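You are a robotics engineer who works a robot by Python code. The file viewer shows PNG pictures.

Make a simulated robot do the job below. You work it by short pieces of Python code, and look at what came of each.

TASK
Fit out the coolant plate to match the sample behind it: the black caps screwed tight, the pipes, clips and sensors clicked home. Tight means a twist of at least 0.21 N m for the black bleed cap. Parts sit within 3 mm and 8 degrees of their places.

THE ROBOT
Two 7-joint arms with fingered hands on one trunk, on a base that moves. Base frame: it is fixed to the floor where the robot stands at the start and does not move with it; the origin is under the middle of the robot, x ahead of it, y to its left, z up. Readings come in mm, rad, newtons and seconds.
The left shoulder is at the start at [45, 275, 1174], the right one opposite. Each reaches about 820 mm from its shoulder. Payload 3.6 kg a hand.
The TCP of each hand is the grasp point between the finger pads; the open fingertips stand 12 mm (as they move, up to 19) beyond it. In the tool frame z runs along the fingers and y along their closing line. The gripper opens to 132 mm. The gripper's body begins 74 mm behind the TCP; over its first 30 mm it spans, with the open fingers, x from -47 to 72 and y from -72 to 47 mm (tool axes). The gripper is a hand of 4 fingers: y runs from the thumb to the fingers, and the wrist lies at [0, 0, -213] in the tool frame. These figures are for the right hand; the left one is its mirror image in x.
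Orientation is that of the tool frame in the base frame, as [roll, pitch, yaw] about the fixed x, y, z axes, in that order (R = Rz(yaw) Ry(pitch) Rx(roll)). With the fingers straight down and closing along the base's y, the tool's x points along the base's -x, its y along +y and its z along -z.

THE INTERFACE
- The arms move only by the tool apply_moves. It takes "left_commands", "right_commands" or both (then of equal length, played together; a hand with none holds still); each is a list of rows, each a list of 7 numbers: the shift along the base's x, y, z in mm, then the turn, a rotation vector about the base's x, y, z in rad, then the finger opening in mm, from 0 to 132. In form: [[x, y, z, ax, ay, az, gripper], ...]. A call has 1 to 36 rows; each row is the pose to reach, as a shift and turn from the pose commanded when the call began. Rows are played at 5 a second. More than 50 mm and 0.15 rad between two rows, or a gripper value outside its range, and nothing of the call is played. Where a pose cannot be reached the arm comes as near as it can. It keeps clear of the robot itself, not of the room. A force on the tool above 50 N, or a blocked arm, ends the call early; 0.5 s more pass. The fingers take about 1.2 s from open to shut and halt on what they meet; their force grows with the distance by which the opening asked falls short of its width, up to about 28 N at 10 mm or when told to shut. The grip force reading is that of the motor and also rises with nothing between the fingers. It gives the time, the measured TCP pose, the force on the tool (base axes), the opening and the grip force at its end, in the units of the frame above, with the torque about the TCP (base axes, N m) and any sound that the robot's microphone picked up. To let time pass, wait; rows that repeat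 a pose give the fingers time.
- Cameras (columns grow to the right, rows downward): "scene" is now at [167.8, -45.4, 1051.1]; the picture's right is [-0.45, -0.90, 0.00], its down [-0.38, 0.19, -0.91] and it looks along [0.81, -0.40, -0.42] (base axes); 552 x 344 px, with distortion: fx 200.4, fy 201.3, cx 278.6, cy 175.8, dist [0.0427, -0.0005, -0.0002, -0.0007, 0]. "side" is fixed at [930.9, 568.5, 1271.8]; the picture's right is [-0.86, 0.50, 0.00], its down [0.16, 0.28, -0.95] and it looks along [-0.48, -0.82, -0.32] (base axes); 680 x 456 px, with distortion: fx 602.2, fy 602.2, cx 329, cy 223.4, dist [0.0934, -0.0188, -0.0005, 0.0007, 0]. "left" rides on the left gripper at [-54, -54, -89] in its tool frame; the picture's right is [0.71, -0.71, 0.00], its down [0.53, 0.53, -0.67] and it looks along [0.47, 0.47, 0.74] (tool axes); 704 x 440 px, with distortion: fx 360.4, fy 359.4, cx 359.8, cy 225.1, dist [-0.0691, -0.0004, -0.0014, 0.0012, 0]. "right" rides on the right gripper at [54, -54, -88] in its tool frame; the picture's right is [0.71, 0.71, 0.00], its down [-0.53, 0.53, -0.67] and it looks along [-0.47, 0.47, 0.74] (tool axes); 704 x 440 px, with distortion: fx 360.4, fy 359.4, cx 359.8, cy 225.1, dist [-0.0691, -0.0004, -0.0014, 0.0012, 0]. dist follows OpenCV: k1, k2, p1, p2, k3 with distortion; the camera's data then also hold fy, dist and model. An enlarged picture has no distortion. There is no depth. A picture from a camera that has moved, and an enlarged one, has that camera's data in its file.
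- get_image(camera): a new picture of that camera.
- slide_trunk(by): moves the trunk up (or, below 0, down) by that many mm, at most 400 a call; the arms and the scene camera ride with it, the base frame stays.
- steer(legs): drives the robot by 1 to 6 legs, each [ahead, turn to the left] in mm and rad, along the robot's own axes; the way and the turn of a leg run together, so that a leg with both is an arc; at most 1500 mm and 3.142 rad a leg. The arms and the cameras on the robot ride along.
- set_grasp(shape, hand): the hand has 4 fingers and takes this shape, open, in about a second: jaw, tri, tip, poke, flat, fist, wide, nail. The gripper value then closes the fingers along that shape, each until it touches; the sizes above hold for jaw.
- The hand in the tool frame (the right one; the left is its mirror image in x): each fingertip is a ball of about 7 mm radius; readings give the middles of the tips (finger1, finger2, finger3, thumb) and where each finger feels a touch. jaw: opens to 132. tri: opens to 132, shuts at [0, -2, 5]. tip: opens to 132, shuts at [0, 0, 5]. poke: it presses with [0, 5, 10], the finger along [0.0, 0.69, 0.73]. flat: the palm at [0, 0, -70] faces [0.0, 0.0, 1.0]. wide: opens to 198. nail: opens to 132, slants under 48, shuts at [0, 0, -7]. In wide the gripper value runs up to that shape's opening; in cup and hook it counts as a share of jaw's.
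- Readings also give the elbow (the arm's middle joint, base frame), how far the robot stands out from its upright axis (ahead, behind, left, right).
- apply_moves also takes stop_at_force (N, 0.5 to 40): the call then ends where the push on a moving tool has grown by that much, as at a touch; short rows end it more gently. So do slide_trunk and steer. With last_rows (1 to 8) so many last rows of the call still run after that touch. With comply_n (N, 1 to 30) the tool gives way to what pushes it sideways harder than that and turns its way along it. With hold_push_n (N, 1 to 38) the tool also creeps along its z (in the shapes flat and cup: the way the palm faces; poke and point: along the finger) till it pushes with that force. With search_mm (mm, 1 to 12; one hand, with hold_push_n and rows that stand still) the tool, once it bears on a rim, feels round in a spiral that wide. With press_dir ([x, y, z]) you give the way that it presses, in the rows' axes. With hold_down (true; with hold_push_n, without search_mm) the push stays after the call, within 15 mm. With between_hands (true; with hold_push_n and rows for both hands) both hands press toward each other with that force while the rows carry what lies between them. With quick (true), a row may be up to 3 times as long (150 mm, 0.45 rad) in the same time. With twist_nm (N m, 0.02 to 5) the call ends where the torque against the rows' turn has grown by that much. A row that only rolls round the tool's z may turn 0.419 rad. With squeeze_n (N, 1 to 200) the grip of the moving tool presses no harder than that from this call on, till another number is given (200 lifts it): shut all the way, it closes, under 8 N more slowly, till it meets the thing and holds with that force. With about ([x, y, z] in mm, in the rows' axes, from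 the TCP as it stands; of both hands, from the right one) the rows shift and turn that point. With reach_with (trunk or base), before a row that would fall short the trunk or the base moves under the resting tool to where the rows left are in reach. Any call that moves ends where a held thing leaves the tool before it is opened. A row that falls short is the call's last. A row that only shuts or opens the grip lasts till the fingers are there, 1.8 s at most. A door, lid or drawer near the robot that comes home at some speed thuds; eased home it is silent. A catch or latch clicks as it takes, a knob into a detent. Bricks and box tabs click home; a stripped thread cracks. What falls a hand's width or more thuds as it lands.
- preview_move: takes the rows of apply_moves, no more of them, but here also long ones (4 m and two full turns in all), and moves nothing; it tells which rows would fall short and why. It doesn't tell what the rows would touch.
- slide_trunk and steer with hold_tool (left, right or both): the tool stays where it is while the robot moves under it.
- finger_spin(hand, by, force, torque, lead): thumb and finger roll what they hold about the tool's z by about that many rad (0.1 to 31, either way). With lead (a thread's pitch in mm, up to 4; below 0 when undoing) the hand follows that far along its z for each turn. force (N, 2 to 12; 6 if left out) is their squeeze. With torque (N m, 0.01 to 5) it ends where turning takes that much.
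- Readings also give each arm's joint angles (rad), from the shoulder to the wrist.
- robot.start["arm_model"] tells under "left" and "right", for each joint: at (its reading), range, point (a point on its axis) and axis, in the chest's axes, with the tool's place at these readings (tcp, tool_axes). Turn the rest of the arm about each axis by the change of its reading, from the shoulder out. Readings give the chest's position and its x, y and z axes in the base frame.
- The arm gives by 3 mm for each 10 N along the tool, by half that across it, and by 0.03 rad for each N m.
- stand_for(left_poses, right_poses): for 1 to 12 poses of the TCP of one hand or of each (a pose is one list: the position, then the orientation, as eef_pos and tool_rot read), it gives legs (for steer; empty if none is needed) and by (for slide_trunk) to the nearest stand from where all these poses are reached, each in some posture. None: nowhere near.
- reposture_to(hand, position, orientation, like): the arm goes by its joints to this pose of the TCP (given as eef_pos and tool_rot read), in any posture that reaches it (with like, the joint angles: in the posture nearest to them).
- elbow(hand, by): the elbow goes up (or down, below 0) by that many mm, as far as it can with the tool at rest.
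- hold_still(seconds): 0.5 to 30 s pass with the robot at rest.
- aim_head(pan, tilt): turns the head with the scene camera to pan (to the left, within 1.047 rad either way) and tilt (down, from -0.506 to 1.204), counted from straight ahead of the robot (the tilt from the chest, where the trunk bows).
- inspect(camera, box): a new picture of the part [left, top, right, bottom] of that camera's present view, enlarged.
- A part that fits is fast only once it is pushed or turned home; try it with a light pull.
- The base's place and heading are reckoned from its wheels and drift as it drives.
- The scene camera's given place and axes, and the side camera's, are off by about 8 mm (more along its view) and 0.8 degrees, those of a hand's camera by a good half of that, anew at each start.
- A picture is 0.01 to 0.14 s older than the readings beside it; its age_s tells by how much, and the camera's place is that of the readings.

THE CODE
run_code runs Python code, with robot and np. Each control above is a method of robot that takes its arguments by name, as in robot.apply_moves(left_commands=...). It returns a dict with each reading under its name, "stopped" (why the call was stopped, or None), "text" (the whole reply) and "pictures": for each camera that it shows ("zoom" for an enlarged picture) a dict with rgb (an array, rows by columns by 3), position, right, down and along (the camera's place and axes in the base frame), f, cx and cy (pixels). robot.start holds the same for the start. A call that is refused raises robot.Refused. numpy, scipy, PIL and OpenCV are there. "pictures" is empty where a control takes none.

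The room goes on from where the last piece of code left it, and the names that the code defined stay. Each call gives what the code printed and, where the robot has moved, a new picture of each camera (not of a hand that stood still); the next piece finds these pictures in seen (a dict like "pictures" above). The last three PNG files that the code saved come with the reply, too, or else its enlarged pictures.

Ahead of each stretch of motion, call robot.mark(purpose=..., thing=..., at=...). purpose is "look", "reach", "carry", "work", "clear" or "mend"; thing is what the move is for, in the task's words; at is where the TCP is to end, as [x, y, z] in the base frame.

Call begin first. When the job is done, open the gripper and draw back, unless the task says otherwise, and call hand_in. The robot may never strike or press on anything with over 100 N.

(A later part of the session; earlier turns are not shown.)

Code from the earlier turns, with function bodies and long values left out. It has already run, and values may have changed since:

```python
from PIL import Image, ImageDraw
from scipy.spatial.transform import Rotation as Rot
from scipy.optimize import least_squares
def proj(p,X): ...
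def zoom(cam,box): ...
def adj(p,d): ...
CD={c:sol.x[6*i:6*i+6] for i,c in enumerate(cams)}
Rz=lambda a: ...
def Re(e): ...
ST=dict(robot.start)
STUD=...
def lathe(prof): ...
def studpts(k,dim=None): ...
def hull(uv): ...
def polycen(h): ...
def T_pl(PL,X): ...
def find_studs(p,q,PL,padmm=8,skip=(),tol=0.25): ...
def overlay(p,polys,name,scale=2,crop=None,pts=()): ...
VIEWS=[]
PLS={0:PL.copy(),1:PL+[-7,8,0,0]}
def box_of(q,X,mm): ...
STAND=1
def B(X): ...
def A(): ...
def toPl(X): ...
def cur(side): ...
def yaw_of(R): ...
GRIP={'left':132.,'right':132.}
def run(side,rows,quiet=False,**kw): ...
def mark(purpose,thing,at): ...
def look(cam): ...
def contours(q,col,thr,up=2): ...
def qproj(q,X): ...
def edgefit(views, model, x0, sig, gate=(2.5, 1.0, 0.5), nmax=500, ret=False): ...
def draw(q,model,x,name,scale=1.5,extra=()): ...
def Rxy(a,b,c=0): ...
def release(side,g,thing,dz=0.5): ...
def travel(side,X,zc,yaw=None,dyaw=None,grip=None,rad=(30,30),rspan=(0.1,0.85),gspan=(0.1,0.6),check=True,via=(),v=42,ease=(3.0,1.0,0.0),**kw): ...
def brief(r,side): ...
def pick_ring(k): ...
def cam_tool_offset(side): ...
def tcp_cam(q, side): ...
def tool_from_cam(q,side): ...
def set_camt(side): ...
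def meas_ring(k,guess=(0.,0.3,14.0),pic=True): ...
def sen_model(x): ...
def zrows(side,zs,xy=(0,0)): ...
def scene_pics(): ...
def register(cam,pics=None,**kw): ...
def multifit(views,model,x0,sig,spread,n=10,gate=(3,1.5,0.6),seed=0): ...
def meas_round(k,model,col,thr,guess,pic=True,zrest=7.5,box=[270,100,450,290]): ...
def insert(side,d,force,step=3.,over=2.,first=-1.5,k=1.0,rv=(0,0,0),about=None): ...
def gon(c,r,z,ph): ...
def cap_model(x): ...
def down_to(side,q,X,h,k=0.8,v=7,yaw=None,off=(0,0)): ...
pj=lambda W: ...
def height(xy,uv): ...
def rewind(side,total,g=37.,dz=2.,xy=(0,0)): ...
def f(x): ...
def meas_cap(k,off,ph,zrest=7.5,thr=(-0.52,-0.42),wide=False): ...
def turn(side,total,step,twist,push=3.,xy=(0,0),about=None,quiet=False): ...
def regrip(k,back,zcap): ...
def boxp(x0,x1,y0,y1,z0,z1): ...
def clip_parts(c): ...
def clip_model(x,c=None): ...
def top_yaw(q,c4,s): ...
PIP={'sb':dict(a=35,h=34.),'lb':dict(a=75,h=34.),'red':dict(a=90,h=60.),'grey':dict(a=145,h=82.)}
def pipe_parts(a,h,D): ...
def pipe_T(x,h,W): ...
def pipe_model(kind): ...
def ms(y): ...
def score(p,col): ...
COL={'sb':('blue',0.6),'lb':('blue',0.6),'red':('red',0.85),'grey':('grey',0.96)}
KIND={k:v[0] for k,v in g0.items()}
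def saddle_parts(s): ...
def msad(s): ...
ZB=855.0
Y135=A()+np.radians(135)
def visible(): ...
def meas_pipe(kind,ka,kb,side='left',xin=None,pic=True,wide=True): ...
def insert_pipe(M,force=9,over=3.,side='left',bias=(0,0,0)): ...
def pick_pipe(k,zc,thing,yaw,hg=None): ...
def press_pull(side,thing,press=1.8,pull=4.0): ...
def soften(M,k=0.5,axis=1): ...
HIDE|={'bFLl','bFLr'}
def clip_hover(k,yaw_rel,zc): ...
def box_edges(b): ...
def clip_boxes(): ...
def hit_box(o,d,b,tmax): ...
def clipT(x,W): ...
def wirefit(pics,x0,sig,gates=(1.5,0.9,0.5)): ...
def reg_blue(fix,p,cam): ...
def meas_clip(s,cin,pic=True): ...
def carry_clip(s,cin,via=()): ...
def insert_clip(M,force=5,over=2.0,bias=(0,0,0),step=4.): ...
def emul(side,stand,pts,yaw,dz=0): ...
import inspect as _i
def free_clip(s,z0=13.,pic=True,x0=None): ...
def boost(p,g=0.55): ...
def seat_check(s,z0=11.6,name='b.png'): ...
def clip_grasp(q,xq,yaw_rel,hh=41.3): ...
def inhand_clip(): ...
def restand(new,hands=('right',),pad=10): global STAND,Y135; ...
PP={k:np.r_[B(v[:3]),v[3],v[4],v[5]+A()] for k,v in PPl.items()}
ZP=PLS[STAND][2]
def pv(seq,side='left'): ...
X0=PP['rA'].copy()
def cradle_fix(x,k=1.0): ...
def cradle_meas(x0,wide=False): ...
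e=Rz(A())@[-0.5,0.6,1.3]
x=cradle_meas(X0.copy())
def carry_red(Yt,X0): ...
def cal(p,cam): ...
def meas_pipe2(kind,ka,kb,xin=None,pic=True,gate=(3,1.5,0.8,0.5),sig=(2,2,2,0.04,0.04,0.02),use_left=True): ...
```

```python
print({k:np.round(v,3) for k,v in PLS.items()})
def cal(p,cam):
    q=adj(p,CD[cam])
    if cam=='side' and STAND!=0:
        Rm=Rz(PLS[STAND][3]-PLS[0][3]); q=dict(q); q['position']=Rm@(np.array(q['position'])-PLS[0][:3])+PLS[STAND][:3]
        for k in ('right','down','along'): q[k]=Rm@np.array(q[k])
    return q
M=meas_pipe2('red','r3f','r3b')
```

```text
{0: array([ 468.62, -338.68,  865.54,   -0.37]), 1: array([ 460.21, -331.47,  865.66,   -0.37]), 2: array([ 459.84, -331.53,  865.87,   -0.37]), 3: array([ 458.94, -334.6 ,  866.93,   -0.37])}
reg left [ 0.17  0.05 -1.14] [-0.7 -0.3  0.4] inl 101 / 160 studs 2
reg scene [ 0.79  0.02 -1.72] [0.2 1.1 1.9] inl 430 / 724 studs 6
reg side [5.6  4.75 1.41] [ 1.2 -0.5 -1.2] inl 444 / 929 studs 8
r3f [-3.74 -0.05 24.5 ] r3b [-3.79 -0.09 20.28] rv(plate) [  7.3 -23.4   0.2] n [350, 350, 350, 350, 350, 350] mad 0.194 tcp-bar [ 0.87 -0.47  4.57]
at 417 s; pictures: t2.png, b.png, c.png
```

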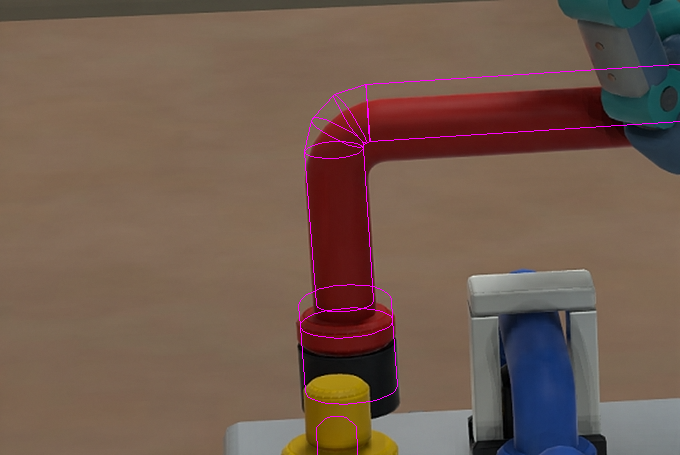

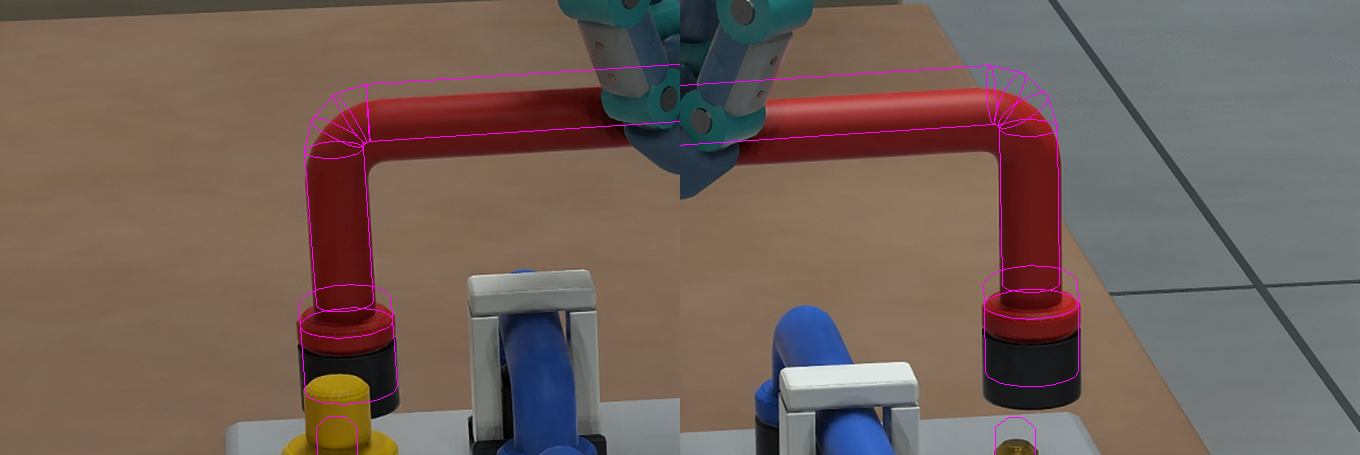

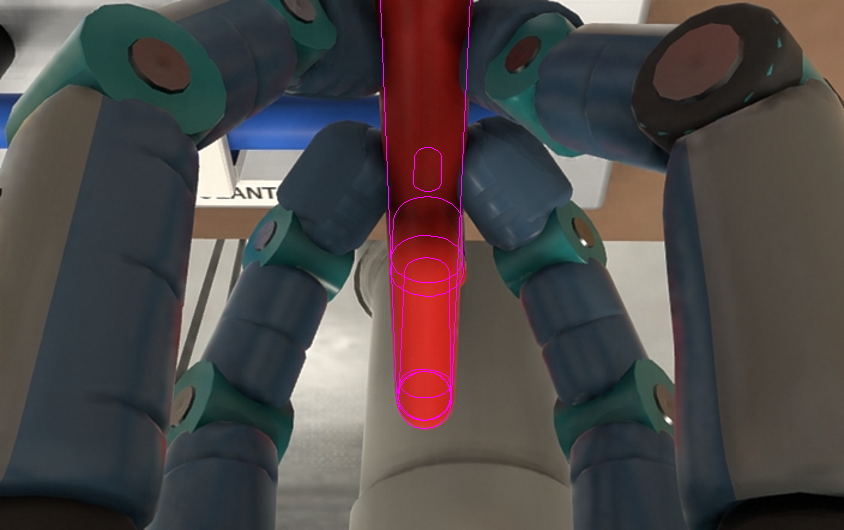

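```python
pS=zoom('side',[222,200,388,310]); print(pS['position'],CD['side'],[ (v['cam'],v['stand'],len(v['obs'])) for v in VIEWS if v['cam']=='side'])
q=cal(pS,'side'); overlay(q,[(hull(qproj(q,T_pl(PLS[STAND],studpts(k)+[*STUD[k],0]))),(255,0,255)) for k in visible()],'a.png',1.7)
```

```text
[ 930.9  568.5 1271.8] [-1.74 -1.31  0.06  0.01 -0.    0.  ] []
at 417 s; pictures: a.png
```

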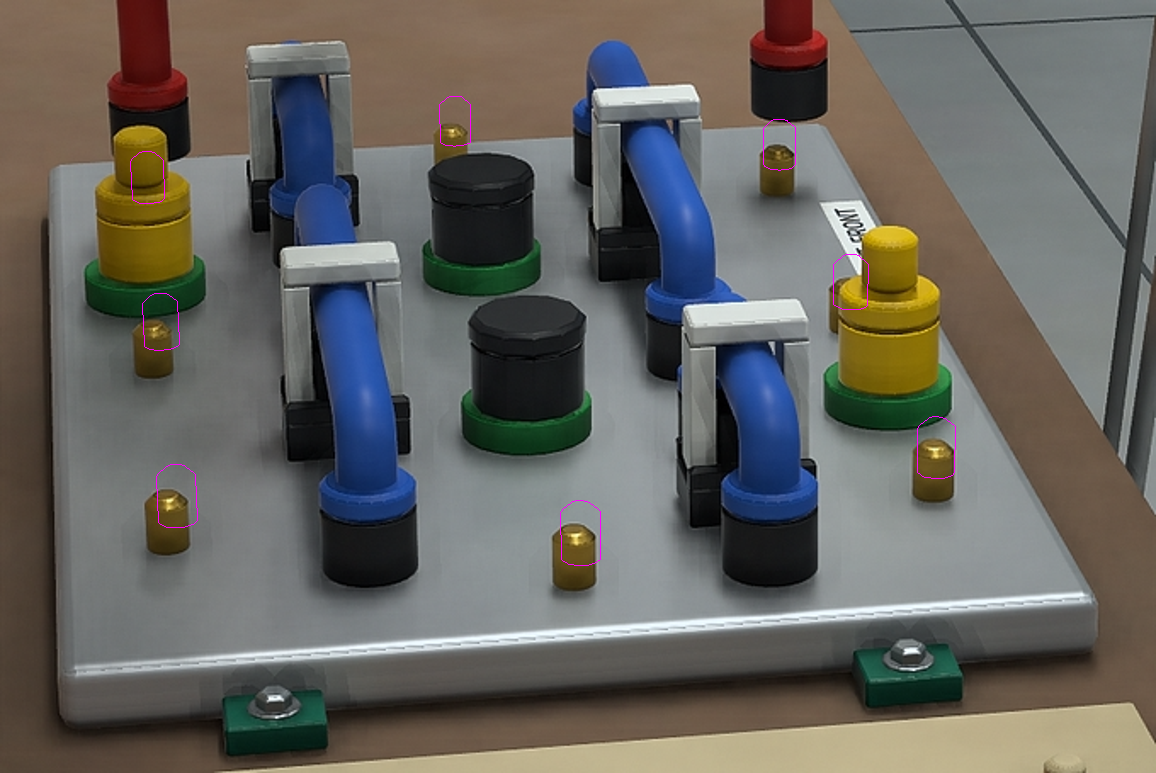

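```python
CD['side']=np.zeros(6); SK=['r1b','r2b','gl','r1f','r3f']
man={'r1b':(167.5,521),'r2b':(153.5,348),'gl':(574,556),'r1f':(933,470),'r3f':(777,170)}
def f(d):
    CD['side']=d; q=cal(pS,'side'); r=[]
    for k,uv in man.items():
        c0,_=polycen(hull(qproj(q,T_pl(PLS[STAND],studpts(k)+[*STUD[k],0])))); r.append((c0-((np.array(uv)+.5)/1.7-.5))/0.6)
    return np.r_[np.concatenate(r),d[:3]/6,d[3:]/0.012]
s=least_squares(f,np.zeros(6),x_scale=[1,1,1,.002,.002,.002]); print(np.round(f(s.x),2)); CD['side']=s.x; print(s.x[:3],np.degrees(s.x[3:]))
for it in range(2):
    zz_=[zoom('side',[222,215,308,305]),zoom('side',[295,215,381,305])]; obs=[]
    for p_ in zz_:
        o=find_studs(p_,cal(p_,'side'),PLS[STAND],padmm=3,skip=[k for k in STUD if k not in SK],tol=0.25); obs+=[(p_,k,v) for k,v in o.items()]
    def f2(d):
        CD['side']=d; return np.r_[np.concatenate([(proj(cal(p_,'side'),T_pl(PLS[STAND],v['m']))[0]-v['uv'])/0.5 for p_,k,v in obs]),d[:3]/6,d[3:]/0.012]
    s=least_squares(f2,CD['side'].copy(),x_scale=[1,1,1,.002,.002,.002]); print([k for _,k,_ in obs],np.round(f2(s.x),1)); CD['side']=s.x
print(s.x[:3],np.degrees(s.x[3:]))
src=_i.getsource(meas_pipe2).replace("fs=register('side',ks=visible(),pics=sp,sig=(1.5,1.5,1.5,0.001,0.001,0.002))","fs=lambda p:cal(p,'side')").replace("    sp=[zoom('side',[222,195,308,305]),zoom('side',[295,195,381,305])]\n","")
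src=src.replace("draw(zs[0],m,x,'a.png',1.3,extra=ex); draw(zd[0],m,x,'t1.png',1,extra=ex); draw(zd[1],m,x,'t2.png',1,extra=ex)","draw(zd[0],m,x,'t1.png',1,extra=ex); draw(zd[1],m,x,'t2.png',1,extra=ex); draw(zs[0],m,x,'a.png',1.3,extra=ex)")
exec(src); SRC_MP2=src
M=meas_pipe2('red','r3f','r3b')
```

```text
[ 2.72 -0.51  1.6  -1.49  0.26  1.24 -2.49  1.62 -2.41 -0.52 -0.   -0.01  0.    0.66 -0.3   0.09]
[-0.   -0.03  0.  ] [ 0.45 -0.21  0.06]
['r1b', 'r2b', 'gl', 'r1f', 'r3f', 'gl'] [ 0.1 -0.2  0.1  0.3 -0.1 -0.2 -0.1  0.5 -0.1 -0.4  0.1 -0.1  0.5  0.9  1.2  0.3 -0.1 -0.2]
['r1b', 'r2b', 'gl', 'r1f', 'r3f', 'gl'] [ 0.1 -0.2  0.1  0.4 -0.1 -0.2 -0.1  0.5 -0.1 -0.4  0.1 -0.1  0.5  0.9  1.2  0.3 -0.1 -0.2]
[2.75 5.16 7.14] [ 0.18 -0.05 -0.15]
reg left [ 0.15  0.04 -1.16] [-0.7 -0.3  0.7] inl 95 / 160 studs 2
reg scene [ 0.81  0.13 -1.74] [-0.1  1.   1.9] inl 430 / 724 studs 6
r3f [-3.81 -1.17 24.35] r3b [-3.83 -0.99 22.06] rv(plate) [ 24.3 -12.7  -1.2] n [350, 350, 350, 350, 350, 350] mad 0.143 tcp-bar [ 1.63 -0.52  3.78]
at 417 s; pictures: a.png, b.png, c.png
```

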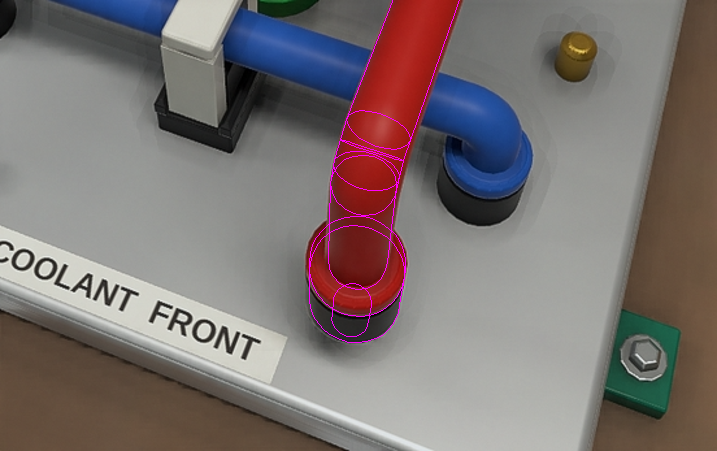

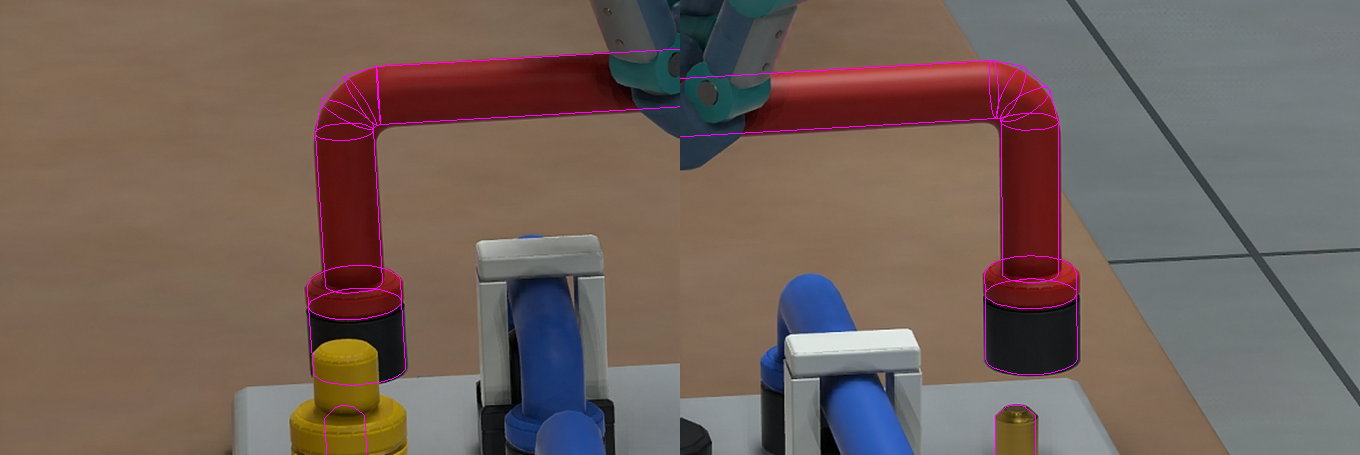

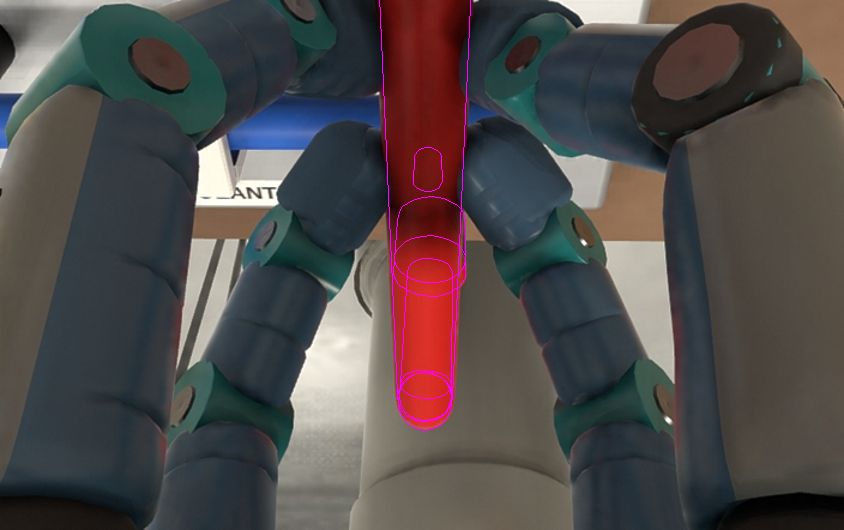

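```python
def insert_pipe(M,force=9,over=3.,side='left',bias=(0,0,0)):
    d=M['d']+Rz(A())@np.array(bias,float); g=GRIP[side]; rv=np.array(M['rv']); n=max(2,int(np.ceil(abs(d[2]-over+3)/2.5)))
    rows=[[float(v) for v in np.r_[d[:2]*k,z_,rv*k,g]] for k,z_ in ((0.6,-0.8),(1,-2.0))]+[[float(v) for v in np.r_[d[:2],z_,rv,g]] for z_ in np.linspace(-3.5,d[2]-over,n+1)]
    return run(side,rows,stop_at_force=force,about=[float(v) for v in M['about']])
mark('work','red pipe',cur('left')[0]+M['d']); r=insert_pipe(soften(M,0.6,axis=0),bias=(0,-0.25,0))
M=meas_pipe2('red','r3f','r3b')
```

```text
t=420.6 left pl=[   2.81 -110.63   65.57] yaw=44.86 tilt=[ 13.8 -10.4] F=[0.7, 2.2, 5.7] M=[-0.02, 0.0, 0.0] w=19.6 gf=18.5
   tips=[[-14.9, -0.2, 3.6], [0.3, 15.9, 4.9], [14.5, 0.4, 4.6], [-0.4, -13.1, 3.1]] q=[1.054, 0.702, -1.452, 2.059, -2.046, 1.424, 1.148] stop=None ['heard: snap', 'left_touch: [[-13.0, -2.1, 3.5], [2.2, 12.7, 3.0], [12.5, 1.9, 3.2], [-1.8, -10.6, 4.2]]']
reg left [ 1.12 -0.47 -0.04] [ 0.4 -0.3 -0.3] inl 121 / 160 studs 2
reg scene [ 0.84 -0.04 -1.47] [0.5 1.7 1.7] inl 422 / 728 studs 6
r3f [0.01 0.69 0.8 ] r3b [ 0.    0.83 -0.11] rv(plate) [-22.5  -5.   -0.7] n [350, 350, 350, 308, 350, 350] mad 0.158 tcp-bar [ 1.52 -0.51  3.34]
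at 421 s; pictures: scene, left, side, a.png, b.png, c.png
```

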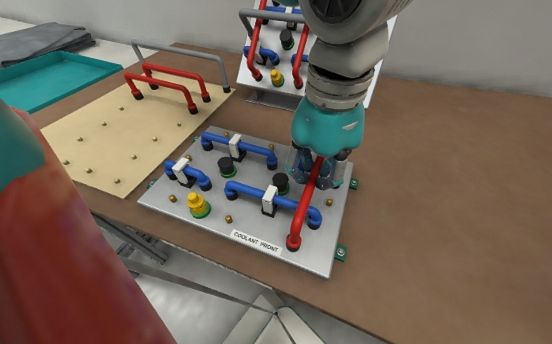

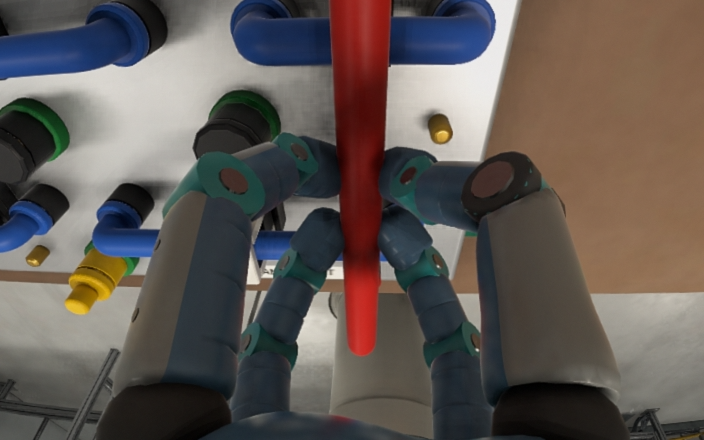

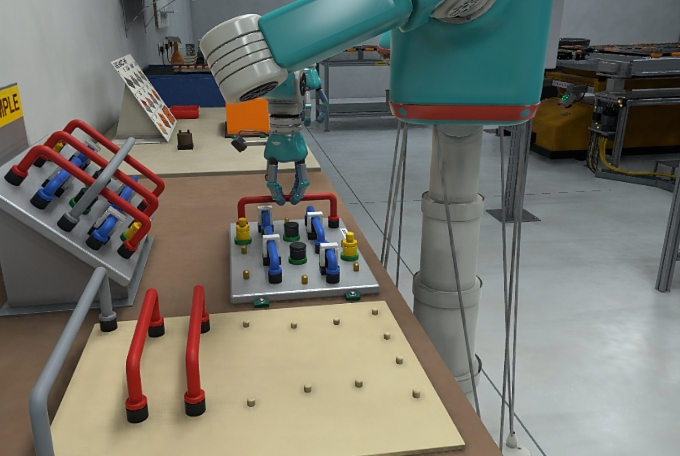

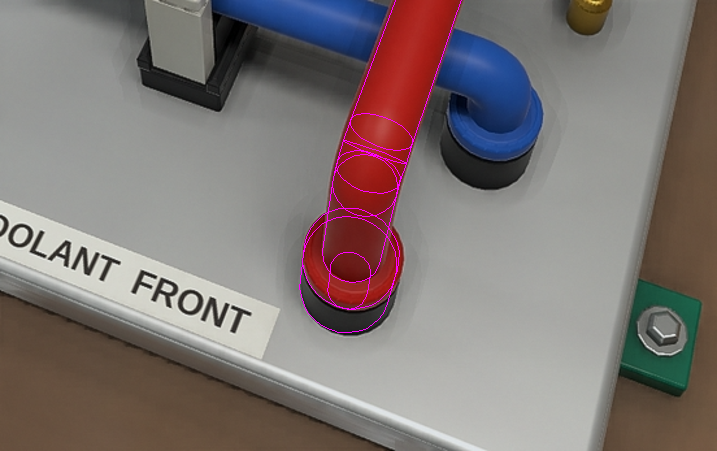

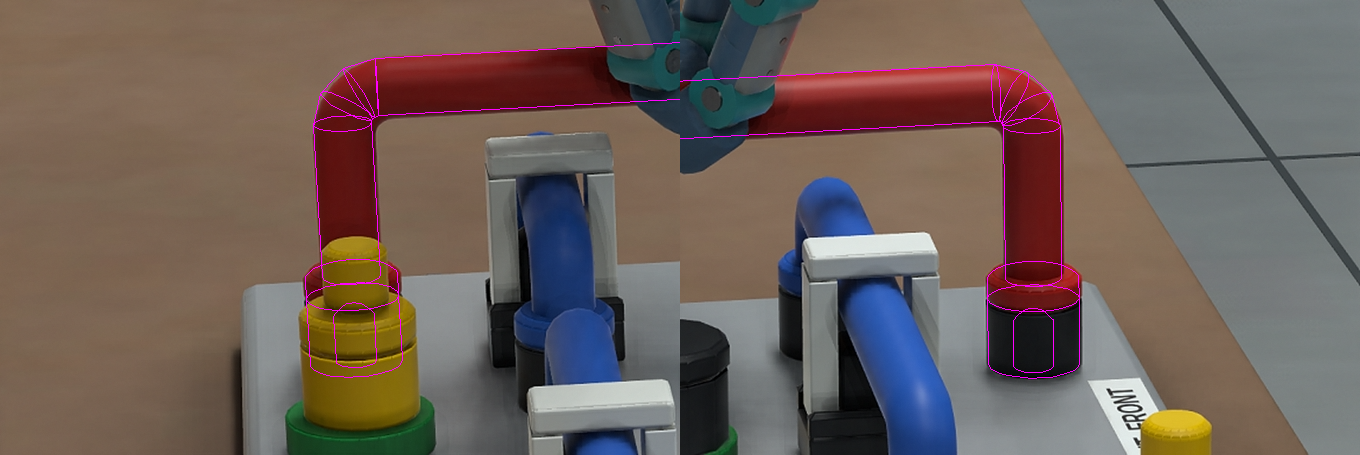

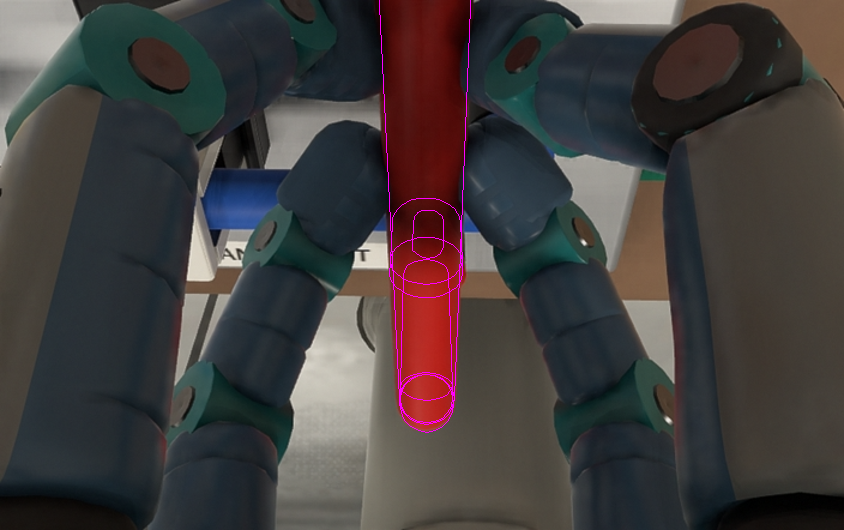

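```python
def pull(side,thing,F=3.5,k=0.33):
    mark('work',thing,cur(side)[0]); Fm=np.array(ST[side+'_contact_force']); xy=np.clip(Fm[:2]*0.15,-1,1); up=float(Fm[2]+F)*k
    r=run(side,zrows(side,[up*0.5,up*0.85,up,up,up],xy=xy))
    if r[side+'_mean force'][2]>-1.8: r=run(side,zrows(side,[0.6,1.1,1.1,1.1]))
    return r
r=pull('left','red pipe',F=4.5,k=0.38); M=meas_pipe2('red','r3f','r3b',xin=M['x'],pic=False)
```

```text
t=422.1 left pl=[   2.63 -109.63   65.87] yaw=44.86 tilt=[13.1 -8.5] F=[-2.1, -1.3, -3.2] M=[-0.07, 0.02, 0.02] w=19.3 gf=17.8
   tips=[[-14.9, -0.2, 3.6], [0.3, 15.9, 4.9], [14.5, 0.4, 4.6], [-0.4, -13.1, 3.1]] q=[1.052, 0.707, -1.45, 2.066, -2.046, 1.422, 1.148] stop=None ['left_mean force: [-1.88, -1.36, -3.5]', 'left_touch: [[-12.9, -1.8, 4.5], [4.0, 13.2, 4.3], [12.1, 2.1, 3.9], [-1.8, -11.7, 3.6]]']
reg left [ 0.84  0.91 -1.33] [ 0.3 -0.6  1.1] inl 115 / 160 studs 2
reg scene [ 0.7   0.01 -1.38] [0.3 1.6 1.7] inl 422 / 731 studs 6
r3f [-0.11  0.73  0.32] r3b [-0.11  0.63  0.05] rv(plate) [-14.4  -1.5   0.6] n [350, 350, 350, 332, 350, 350] mad 0.163 tcp-bar [ 1.4  -0.39  3.88]
at 422 s; pictures: scene, side, 1170_zoom.png, 1171_zoom.png, 1172_zoom.png
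```

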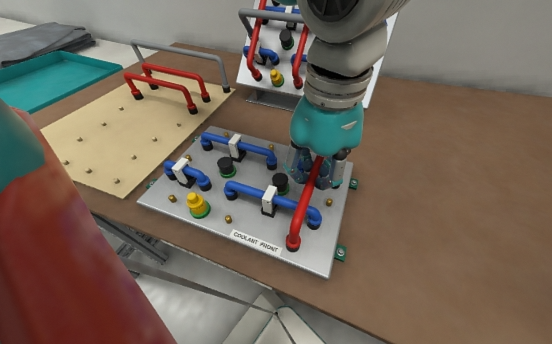

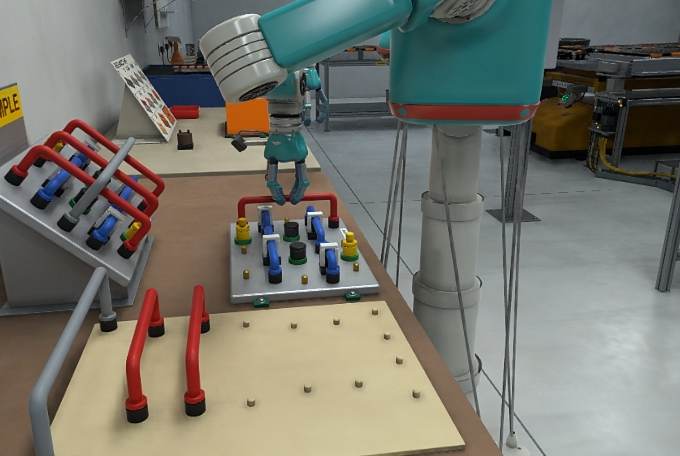

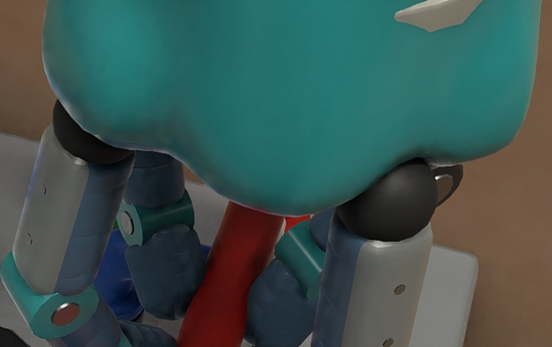

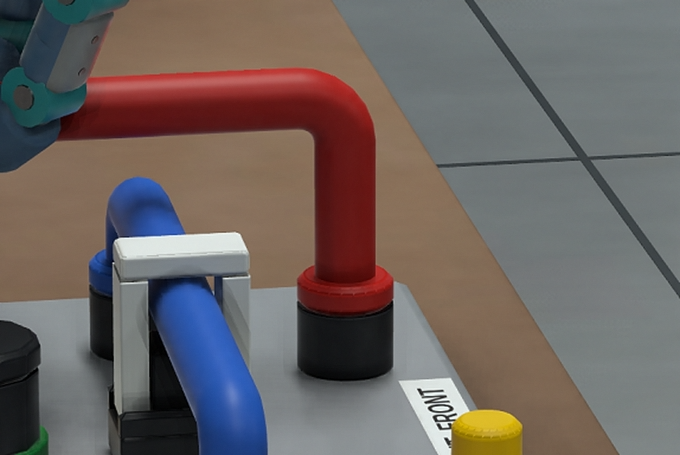

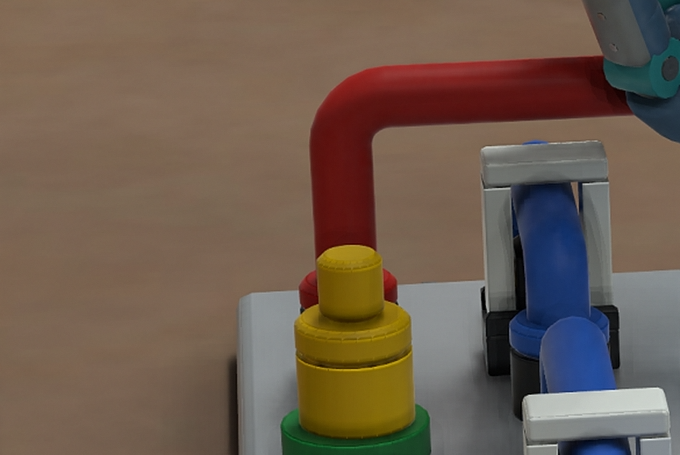

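```python
HIDE|={'r3f','r3b'}
def pick_pipe2(k,zc,thing,yaw,via=(),hg=6.2):
    kind=KIND[k]; h=PIP[kind]['h']; a=PIP[kind]['a']; X=np.r_[PP[k][:2],ZB]; mark('reach',thing,X+[0,0,h+hg]); m=pipe_model(kind); col,thr=COL[kind]
    travel('left',X+[0,0,h+29],zc,yaw=yaw,grip=38,rad=(18,22),ease=(2.0,0.0),via=via,rspan=(0.12,0.85))
    q=cal(look('left'),'left'); x0=PP[k].copy(); x0[2]=ZB
    x,info=edgefit([(q,contours(q,col,thr+0.05))],m,x0,[2,0.7,0.3,.002,.002,.004],gate=(3,1.5,0.6)); print('pipe seen',toPl(x[:3]),'model',toPl(X),'yaw',round(np.degrees(x[5]-A()),2),info['mad'])
    e=Rz(-A())@(x[:3]-X); Xg=X+Rz(A())@[e[0],-0.5,0]
    down_to('left',q,Xg,h+hg+0.3,yaw=yaw,v=8)
    return over_bar(kind,x)
def over_bar(kind,x0,pic=True):
    h=PIP[kind]['h']; a=PIP[kind]['a']; m=pipe_model(kind); col,thr=COL[kind]
    qs=cal(look('scene'),'scene'); ql=cal(look('left'),'left'); qd=cal(look('side'),'side')
    zs=[cal(zoom('scene',box_of(qs,pipe_T(x0,h,[s*a,0,h*0.55])[0],max(60,h*0.8))),'scene') for s in (-1,1)]
    zd=cal(zoom('side',box_of(qd,pipe_T(x0,h,[a*0.6,0,h*0.6])[0],75)),'side')
    x,info=edgefit([(q_,contours(q_,col,thr)) for q_ in [ql]+zs+[zd]],m,x0,[2,2,1.5,0.01,0.01,0.01],gate=(3,1.5,0.8))
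    Cb=pipe_T(x,h,[0,0,h])[0]; e=Rz(-A())@(tcp_cam(ql,'left')-Cb); e2=Rz(-A())@(cur('left')[0]-Cb)
    print('pipe',toPl(x[:3]),'z-ZB',round(x[2]-ZB,2),'tcp over bar: cam',e,'reading',e2,info['mad'],info['n'])
    if pic: draw(zs[0],m,x,'a.png',1.2); draw(zd,m,x,'b.png',1.2); draw(ql,m,x,'c.png',1.2)
    return x,(e+e2)/2
r=release('left',38,'red pipe',dz=-0.8)
x,e=pick_pipe2('rB',ZP+108,'red pipe',Y135,via=[B([85,110,108])])
```

```text
t=428.1 left pl=[156.31 340.2   80.17] yaw=134.81 tilt=[10.  -2.9] F=[0.0, 0.2, -0.9] M=[-0.03, -0.02, -0.02] w=38.6 gf=0.0
   tips=[[-25.6, 0.0, 5.1], [-0.1, 26.1, 5.4], [25.5, 0.0, 6.0], [-0.3, -26.0, 4.8]] q=[0.634, 1.693, -1.306, 1.616, -1.417, 0.878, 1.162] stop=None []
pipe seen [154.94 340.1  -11.87] model [155.46 340.02 -11.93] yaw 89.88 0.119
corr [ -0.6    0.07 -21.39]
pipe [155.48 340.69 -12.57] z-ZB -0.64 tcp over bar: cam [ 0.52 -0.53  7.67] reading [-0.24  1.14  8.54] 0.114 [500, 500, 500, 500]
at 429 s; pictures: scene, left, side, a.png, b.png, c.png
```

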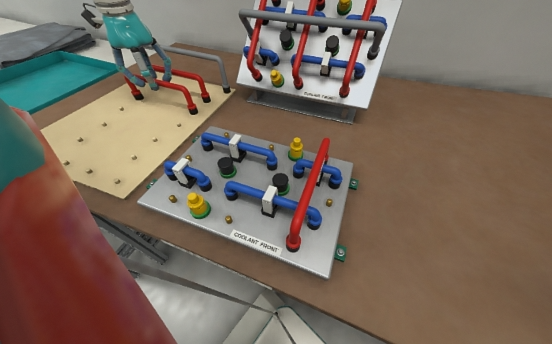

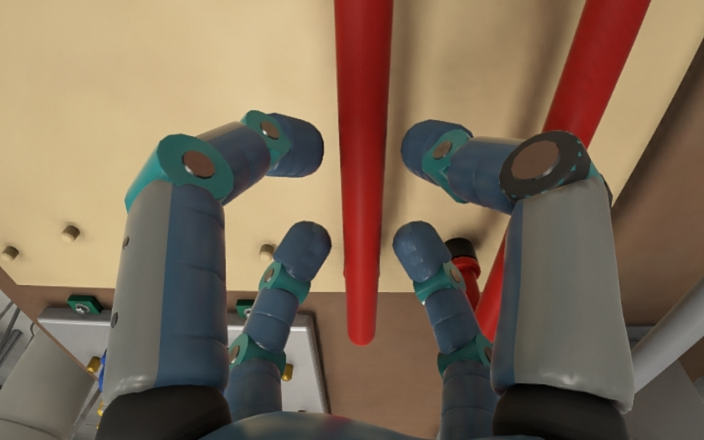

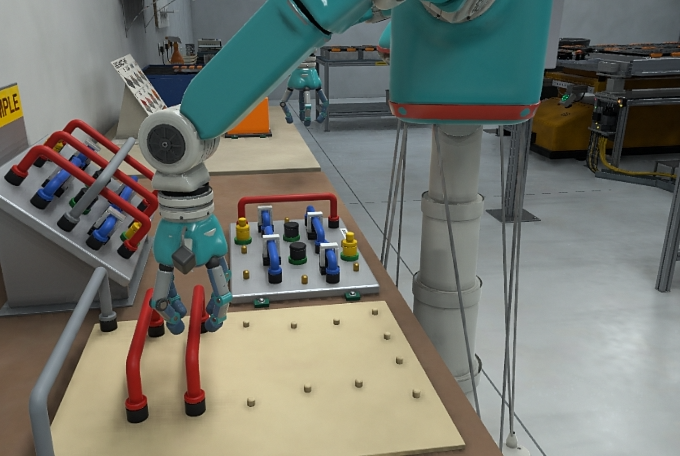

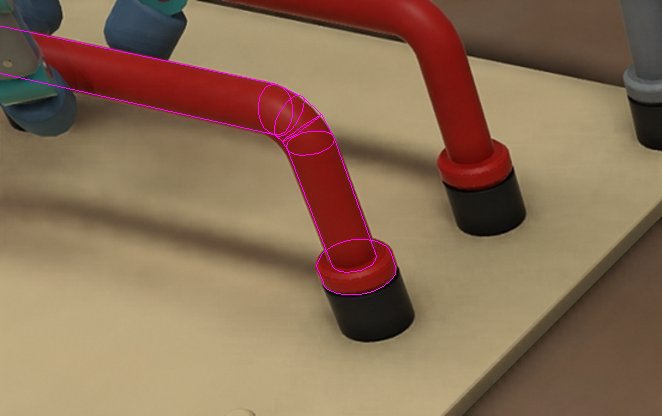

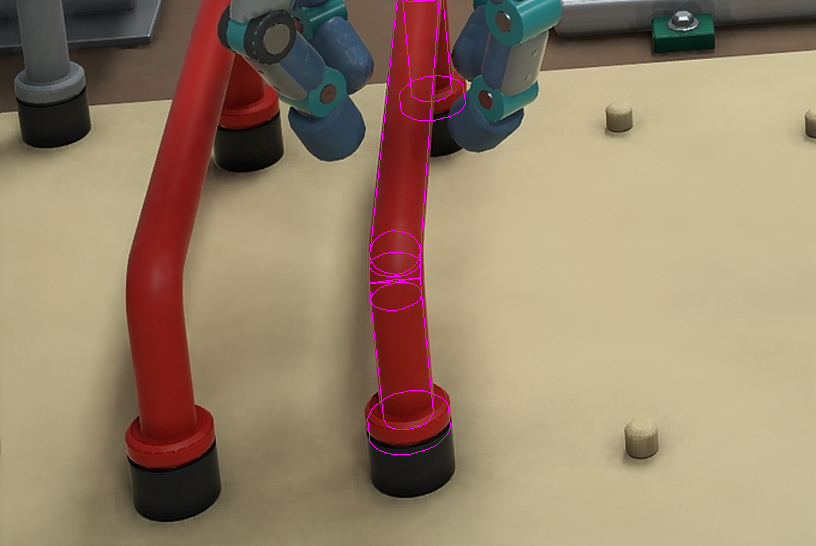

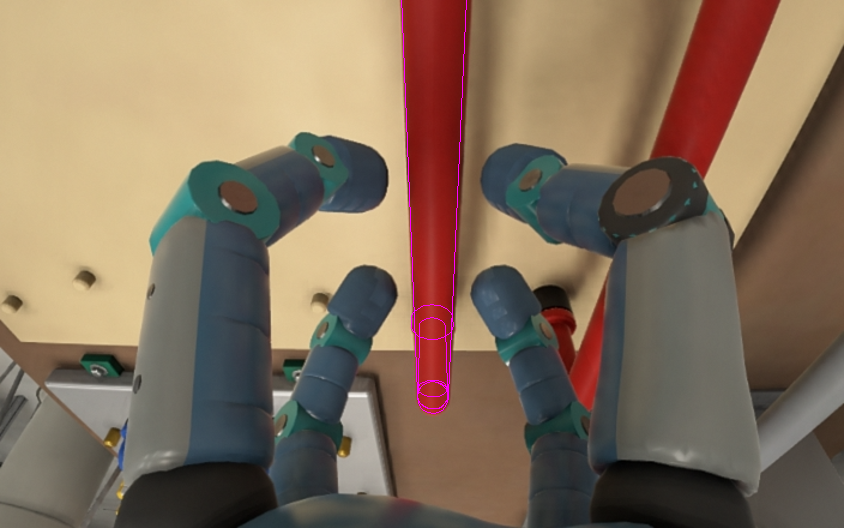

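```python
def close_on(e,target=6.2):
    d=Rz(A())@np.array([-e[0]*0.7,-np.clip(e[1],-2,2)*0.5,np.clip(target-e[2],-2.5,2.5)*0.85])
    return run('left',[[float(d[0]),float(d[1]),float(d[2]),0,0,0,g] for g in (32.,0.,0.)],squeeze_n=14)
r=close_on(e,6.3); x,e=over_bar('red',x,pic=False)
```

```text
t=430.9 left pl=[155.43 339.96  58.17] yaw=135.21 tilt=[-3.9 -1.1] F=[0.2, 0.8, 0.8] M=[0.0, 0.02, -0.01] w=22.0 gf=13.9
   tips=[[-14.9, 0.6, 4.2], [-0.2, 14.7, 4.0], [15.7, 0.3, 3.9], [-0.1, -15.8, 4.1]] q=[0.604, 1.648, -1.314, 1.574, -1.417, 0.834, 1.155] stop=None ['left_mean force: [-0.55, 0.41, 0.03]', 'left_touch: [[-12.1, -3.3, 3.6], [3.1, 13.1, 3.8], [13.1, 3.9, 3.8], [-2.6, -12.7, 3.9]]']
pipe [154.89 340.45 -11.01] z-ZB 0.92 tcp over bar: cam [-0.13  0.1   4.99] reading [ 0.54 -0.48  4.98] 0.163 [500, 500, 500, 500]
at 431 s; pictures: scene, left, side, 1190_zoom.png, 1191_zoom.png, 1192_zoom.png
```

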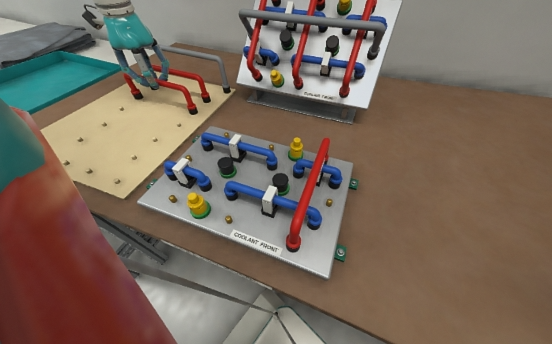

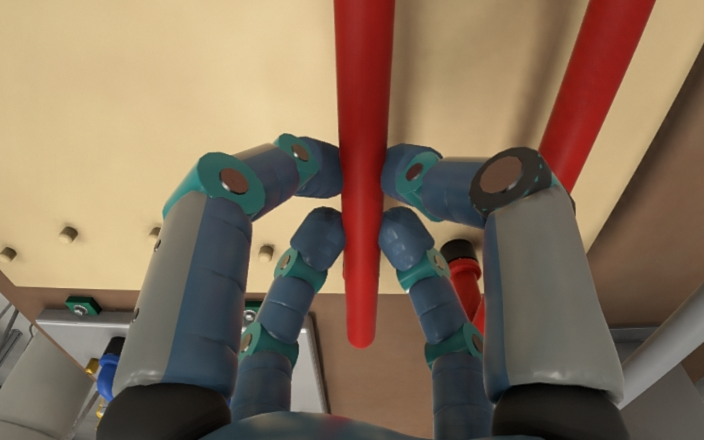

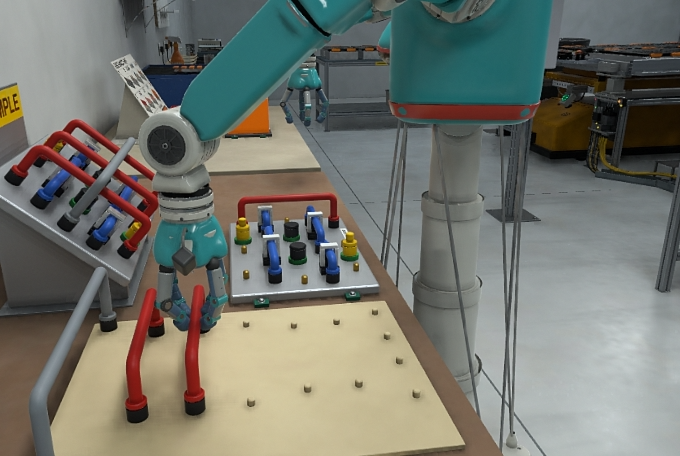

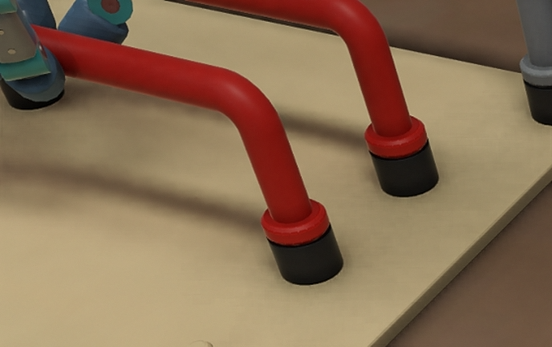

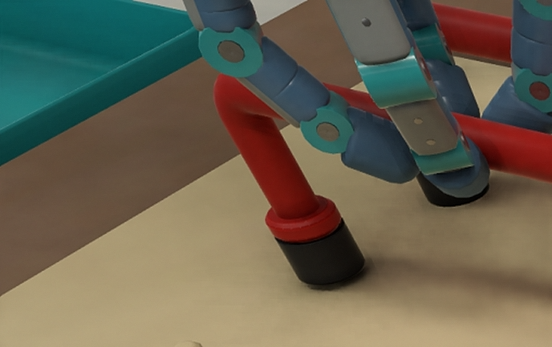

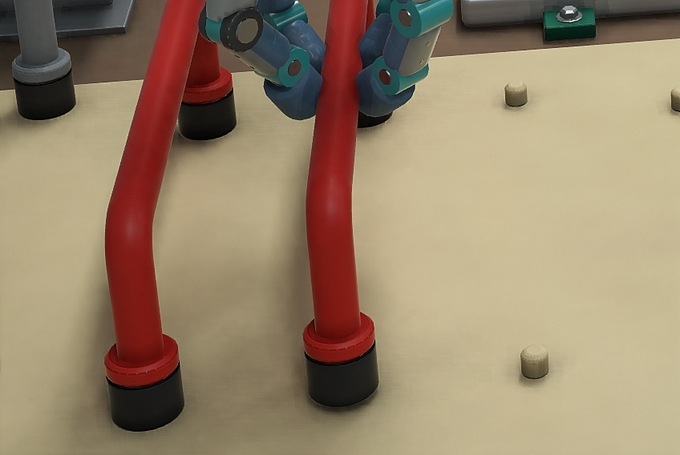

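```python
r=carry_red(0,155); M=meas_pipe2('red','r2f','r2b')
```

```text
t=436.2 left pl=[-0.19 -0.72 88.97] yaw=45.08 tilt=[0.1 1.2] F=[0.6, 0.3, -0.5] M=[0.01, -0.03, 0.0] w=22.4 gf=18.0
   tips=[[-14.9, 0.6, 4.2], [-0.2, 14.7, 4.0], [15.7, 0.3, 3.9], [0.8, -14.9, 4.4]] q=[0.883, 1.087, -1.34, 2.356, -2.073, 1.405, 1.031] stop=None ['left_touch: [[-11.8, -3.2, 3.8], [2.2, 12.3, 4.9], [11.9, 2.2, 3.7], [-2.3, -13.3, 3.7]]']
reg left [ 0.31  0.41 -0.32] [ 0.5 -0.3  0.5] inl 120 / 160 studs 2
reg scene [ 1.52  1.05 -1.12] [-1.   3.   0.1] inl 380 / 682 studs 6
r2f [ 0.65  1.14 19.34] r2b [ 0.6   0.41 23.43] rv(plate) [-14.7  22.8   3.9] n [350, 350, 350, 350, 350, 350] mad 0.145 tcp-bar [-0.6   0.15  4.22]
at 436 s; pictures: scene, left, side, a.png, b.png, c.png
```

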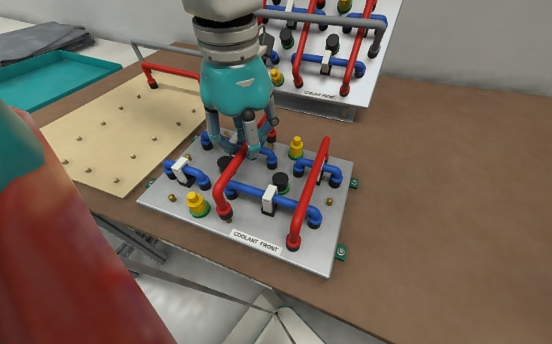

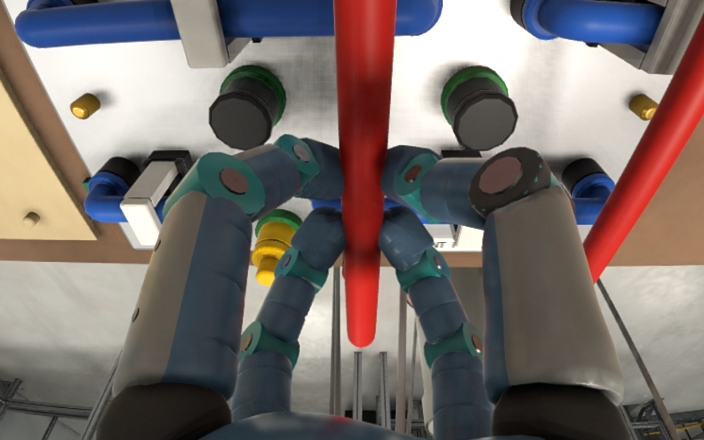

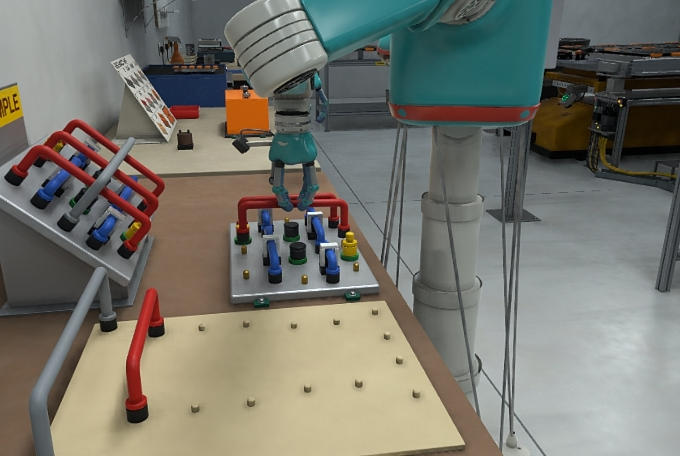

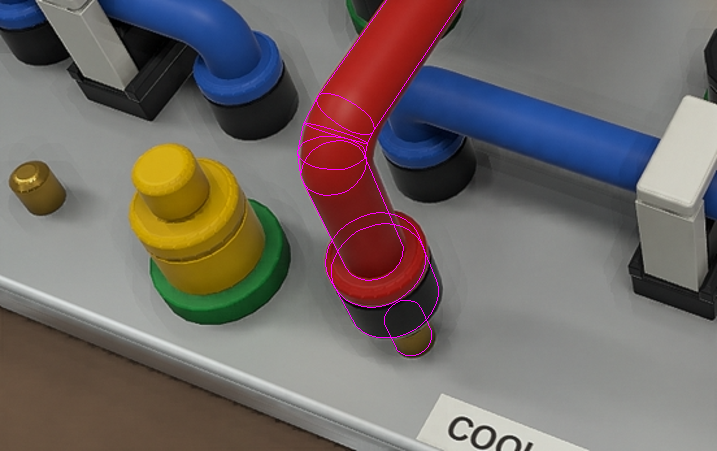

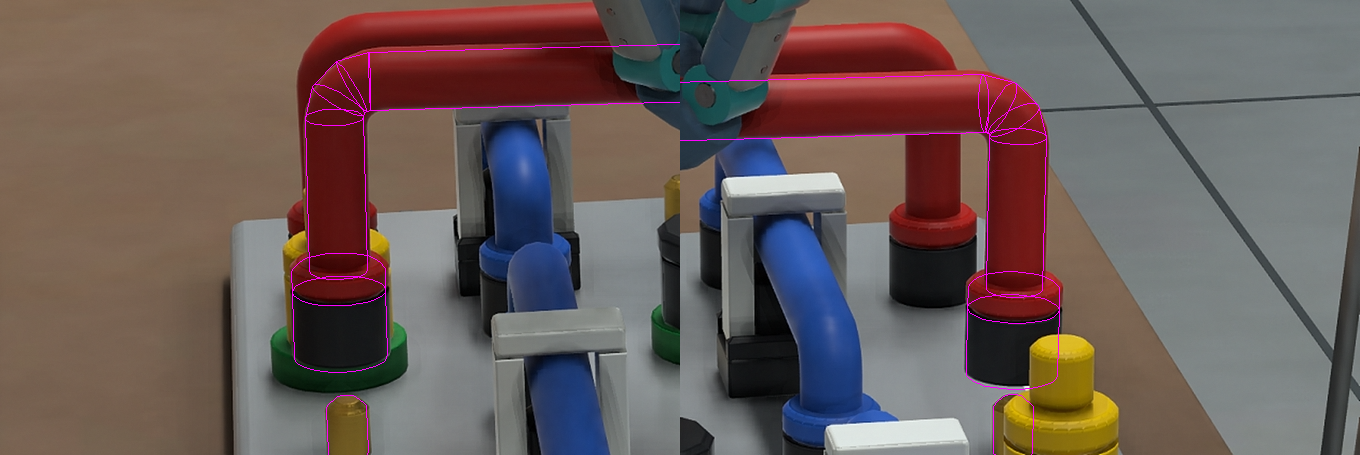

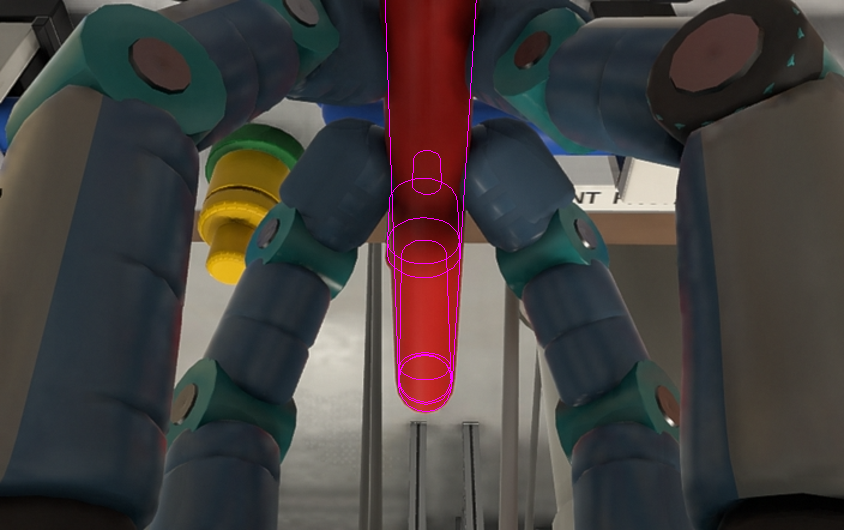

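```python
mark('work','red pipe',cur('left')[0]+M['d']); r=insert_pipe(soften(M,0.6,axis=0),bias=(0,0.15,0))
M=meas_pipe2('red','r2f','r2b')
```

```text
t=439.1 left pl=[-0.49  0.88 64.77] yaw=45.13 tilt=[ 0.5 25.3] F=[-0.3, 1.0, 5.0] M=[-0.01, -0.02, 0.0] w=22.7 gf=17.9
   tips=[[-14.9, 0.6, 4.2], [-0.2, 14.7, 4.0], [15.7, 0.3, 3.9], [0.8, -14.9, 4.4]] q=[0.843, 1.07, -1.358, 2.295, -2.1, 1.358, 0.99] stop=None ['heard: snap', 'left_touch: [[-12.0, -1.9, 3.7], [1.7, 12.5, 3.4], [12.4, 2.8, 3.8], [-2.0, -12.7, 3.1]]']
reg left [ 0.61  0.98 -0.75] [ 1.  -0.6  0.9] inl 154 / 160 studs 2
reg scene [ 0.8   0.31 -1.29] [-0.5  1.8  1.1] inl 224 / 392 studs 4
r2f [0.15 0.78 0.14] r2b [0.15 0.16 0.14] rv(plate) [-9.4 -0.   3.5] n [350, 350, 350, 350, 350, 350] mad 0.161 tcp-bar [-0.54 -0.07  2.83]
at 439 s; pictures: scene, left, side, a.png, b.png, c.png
```

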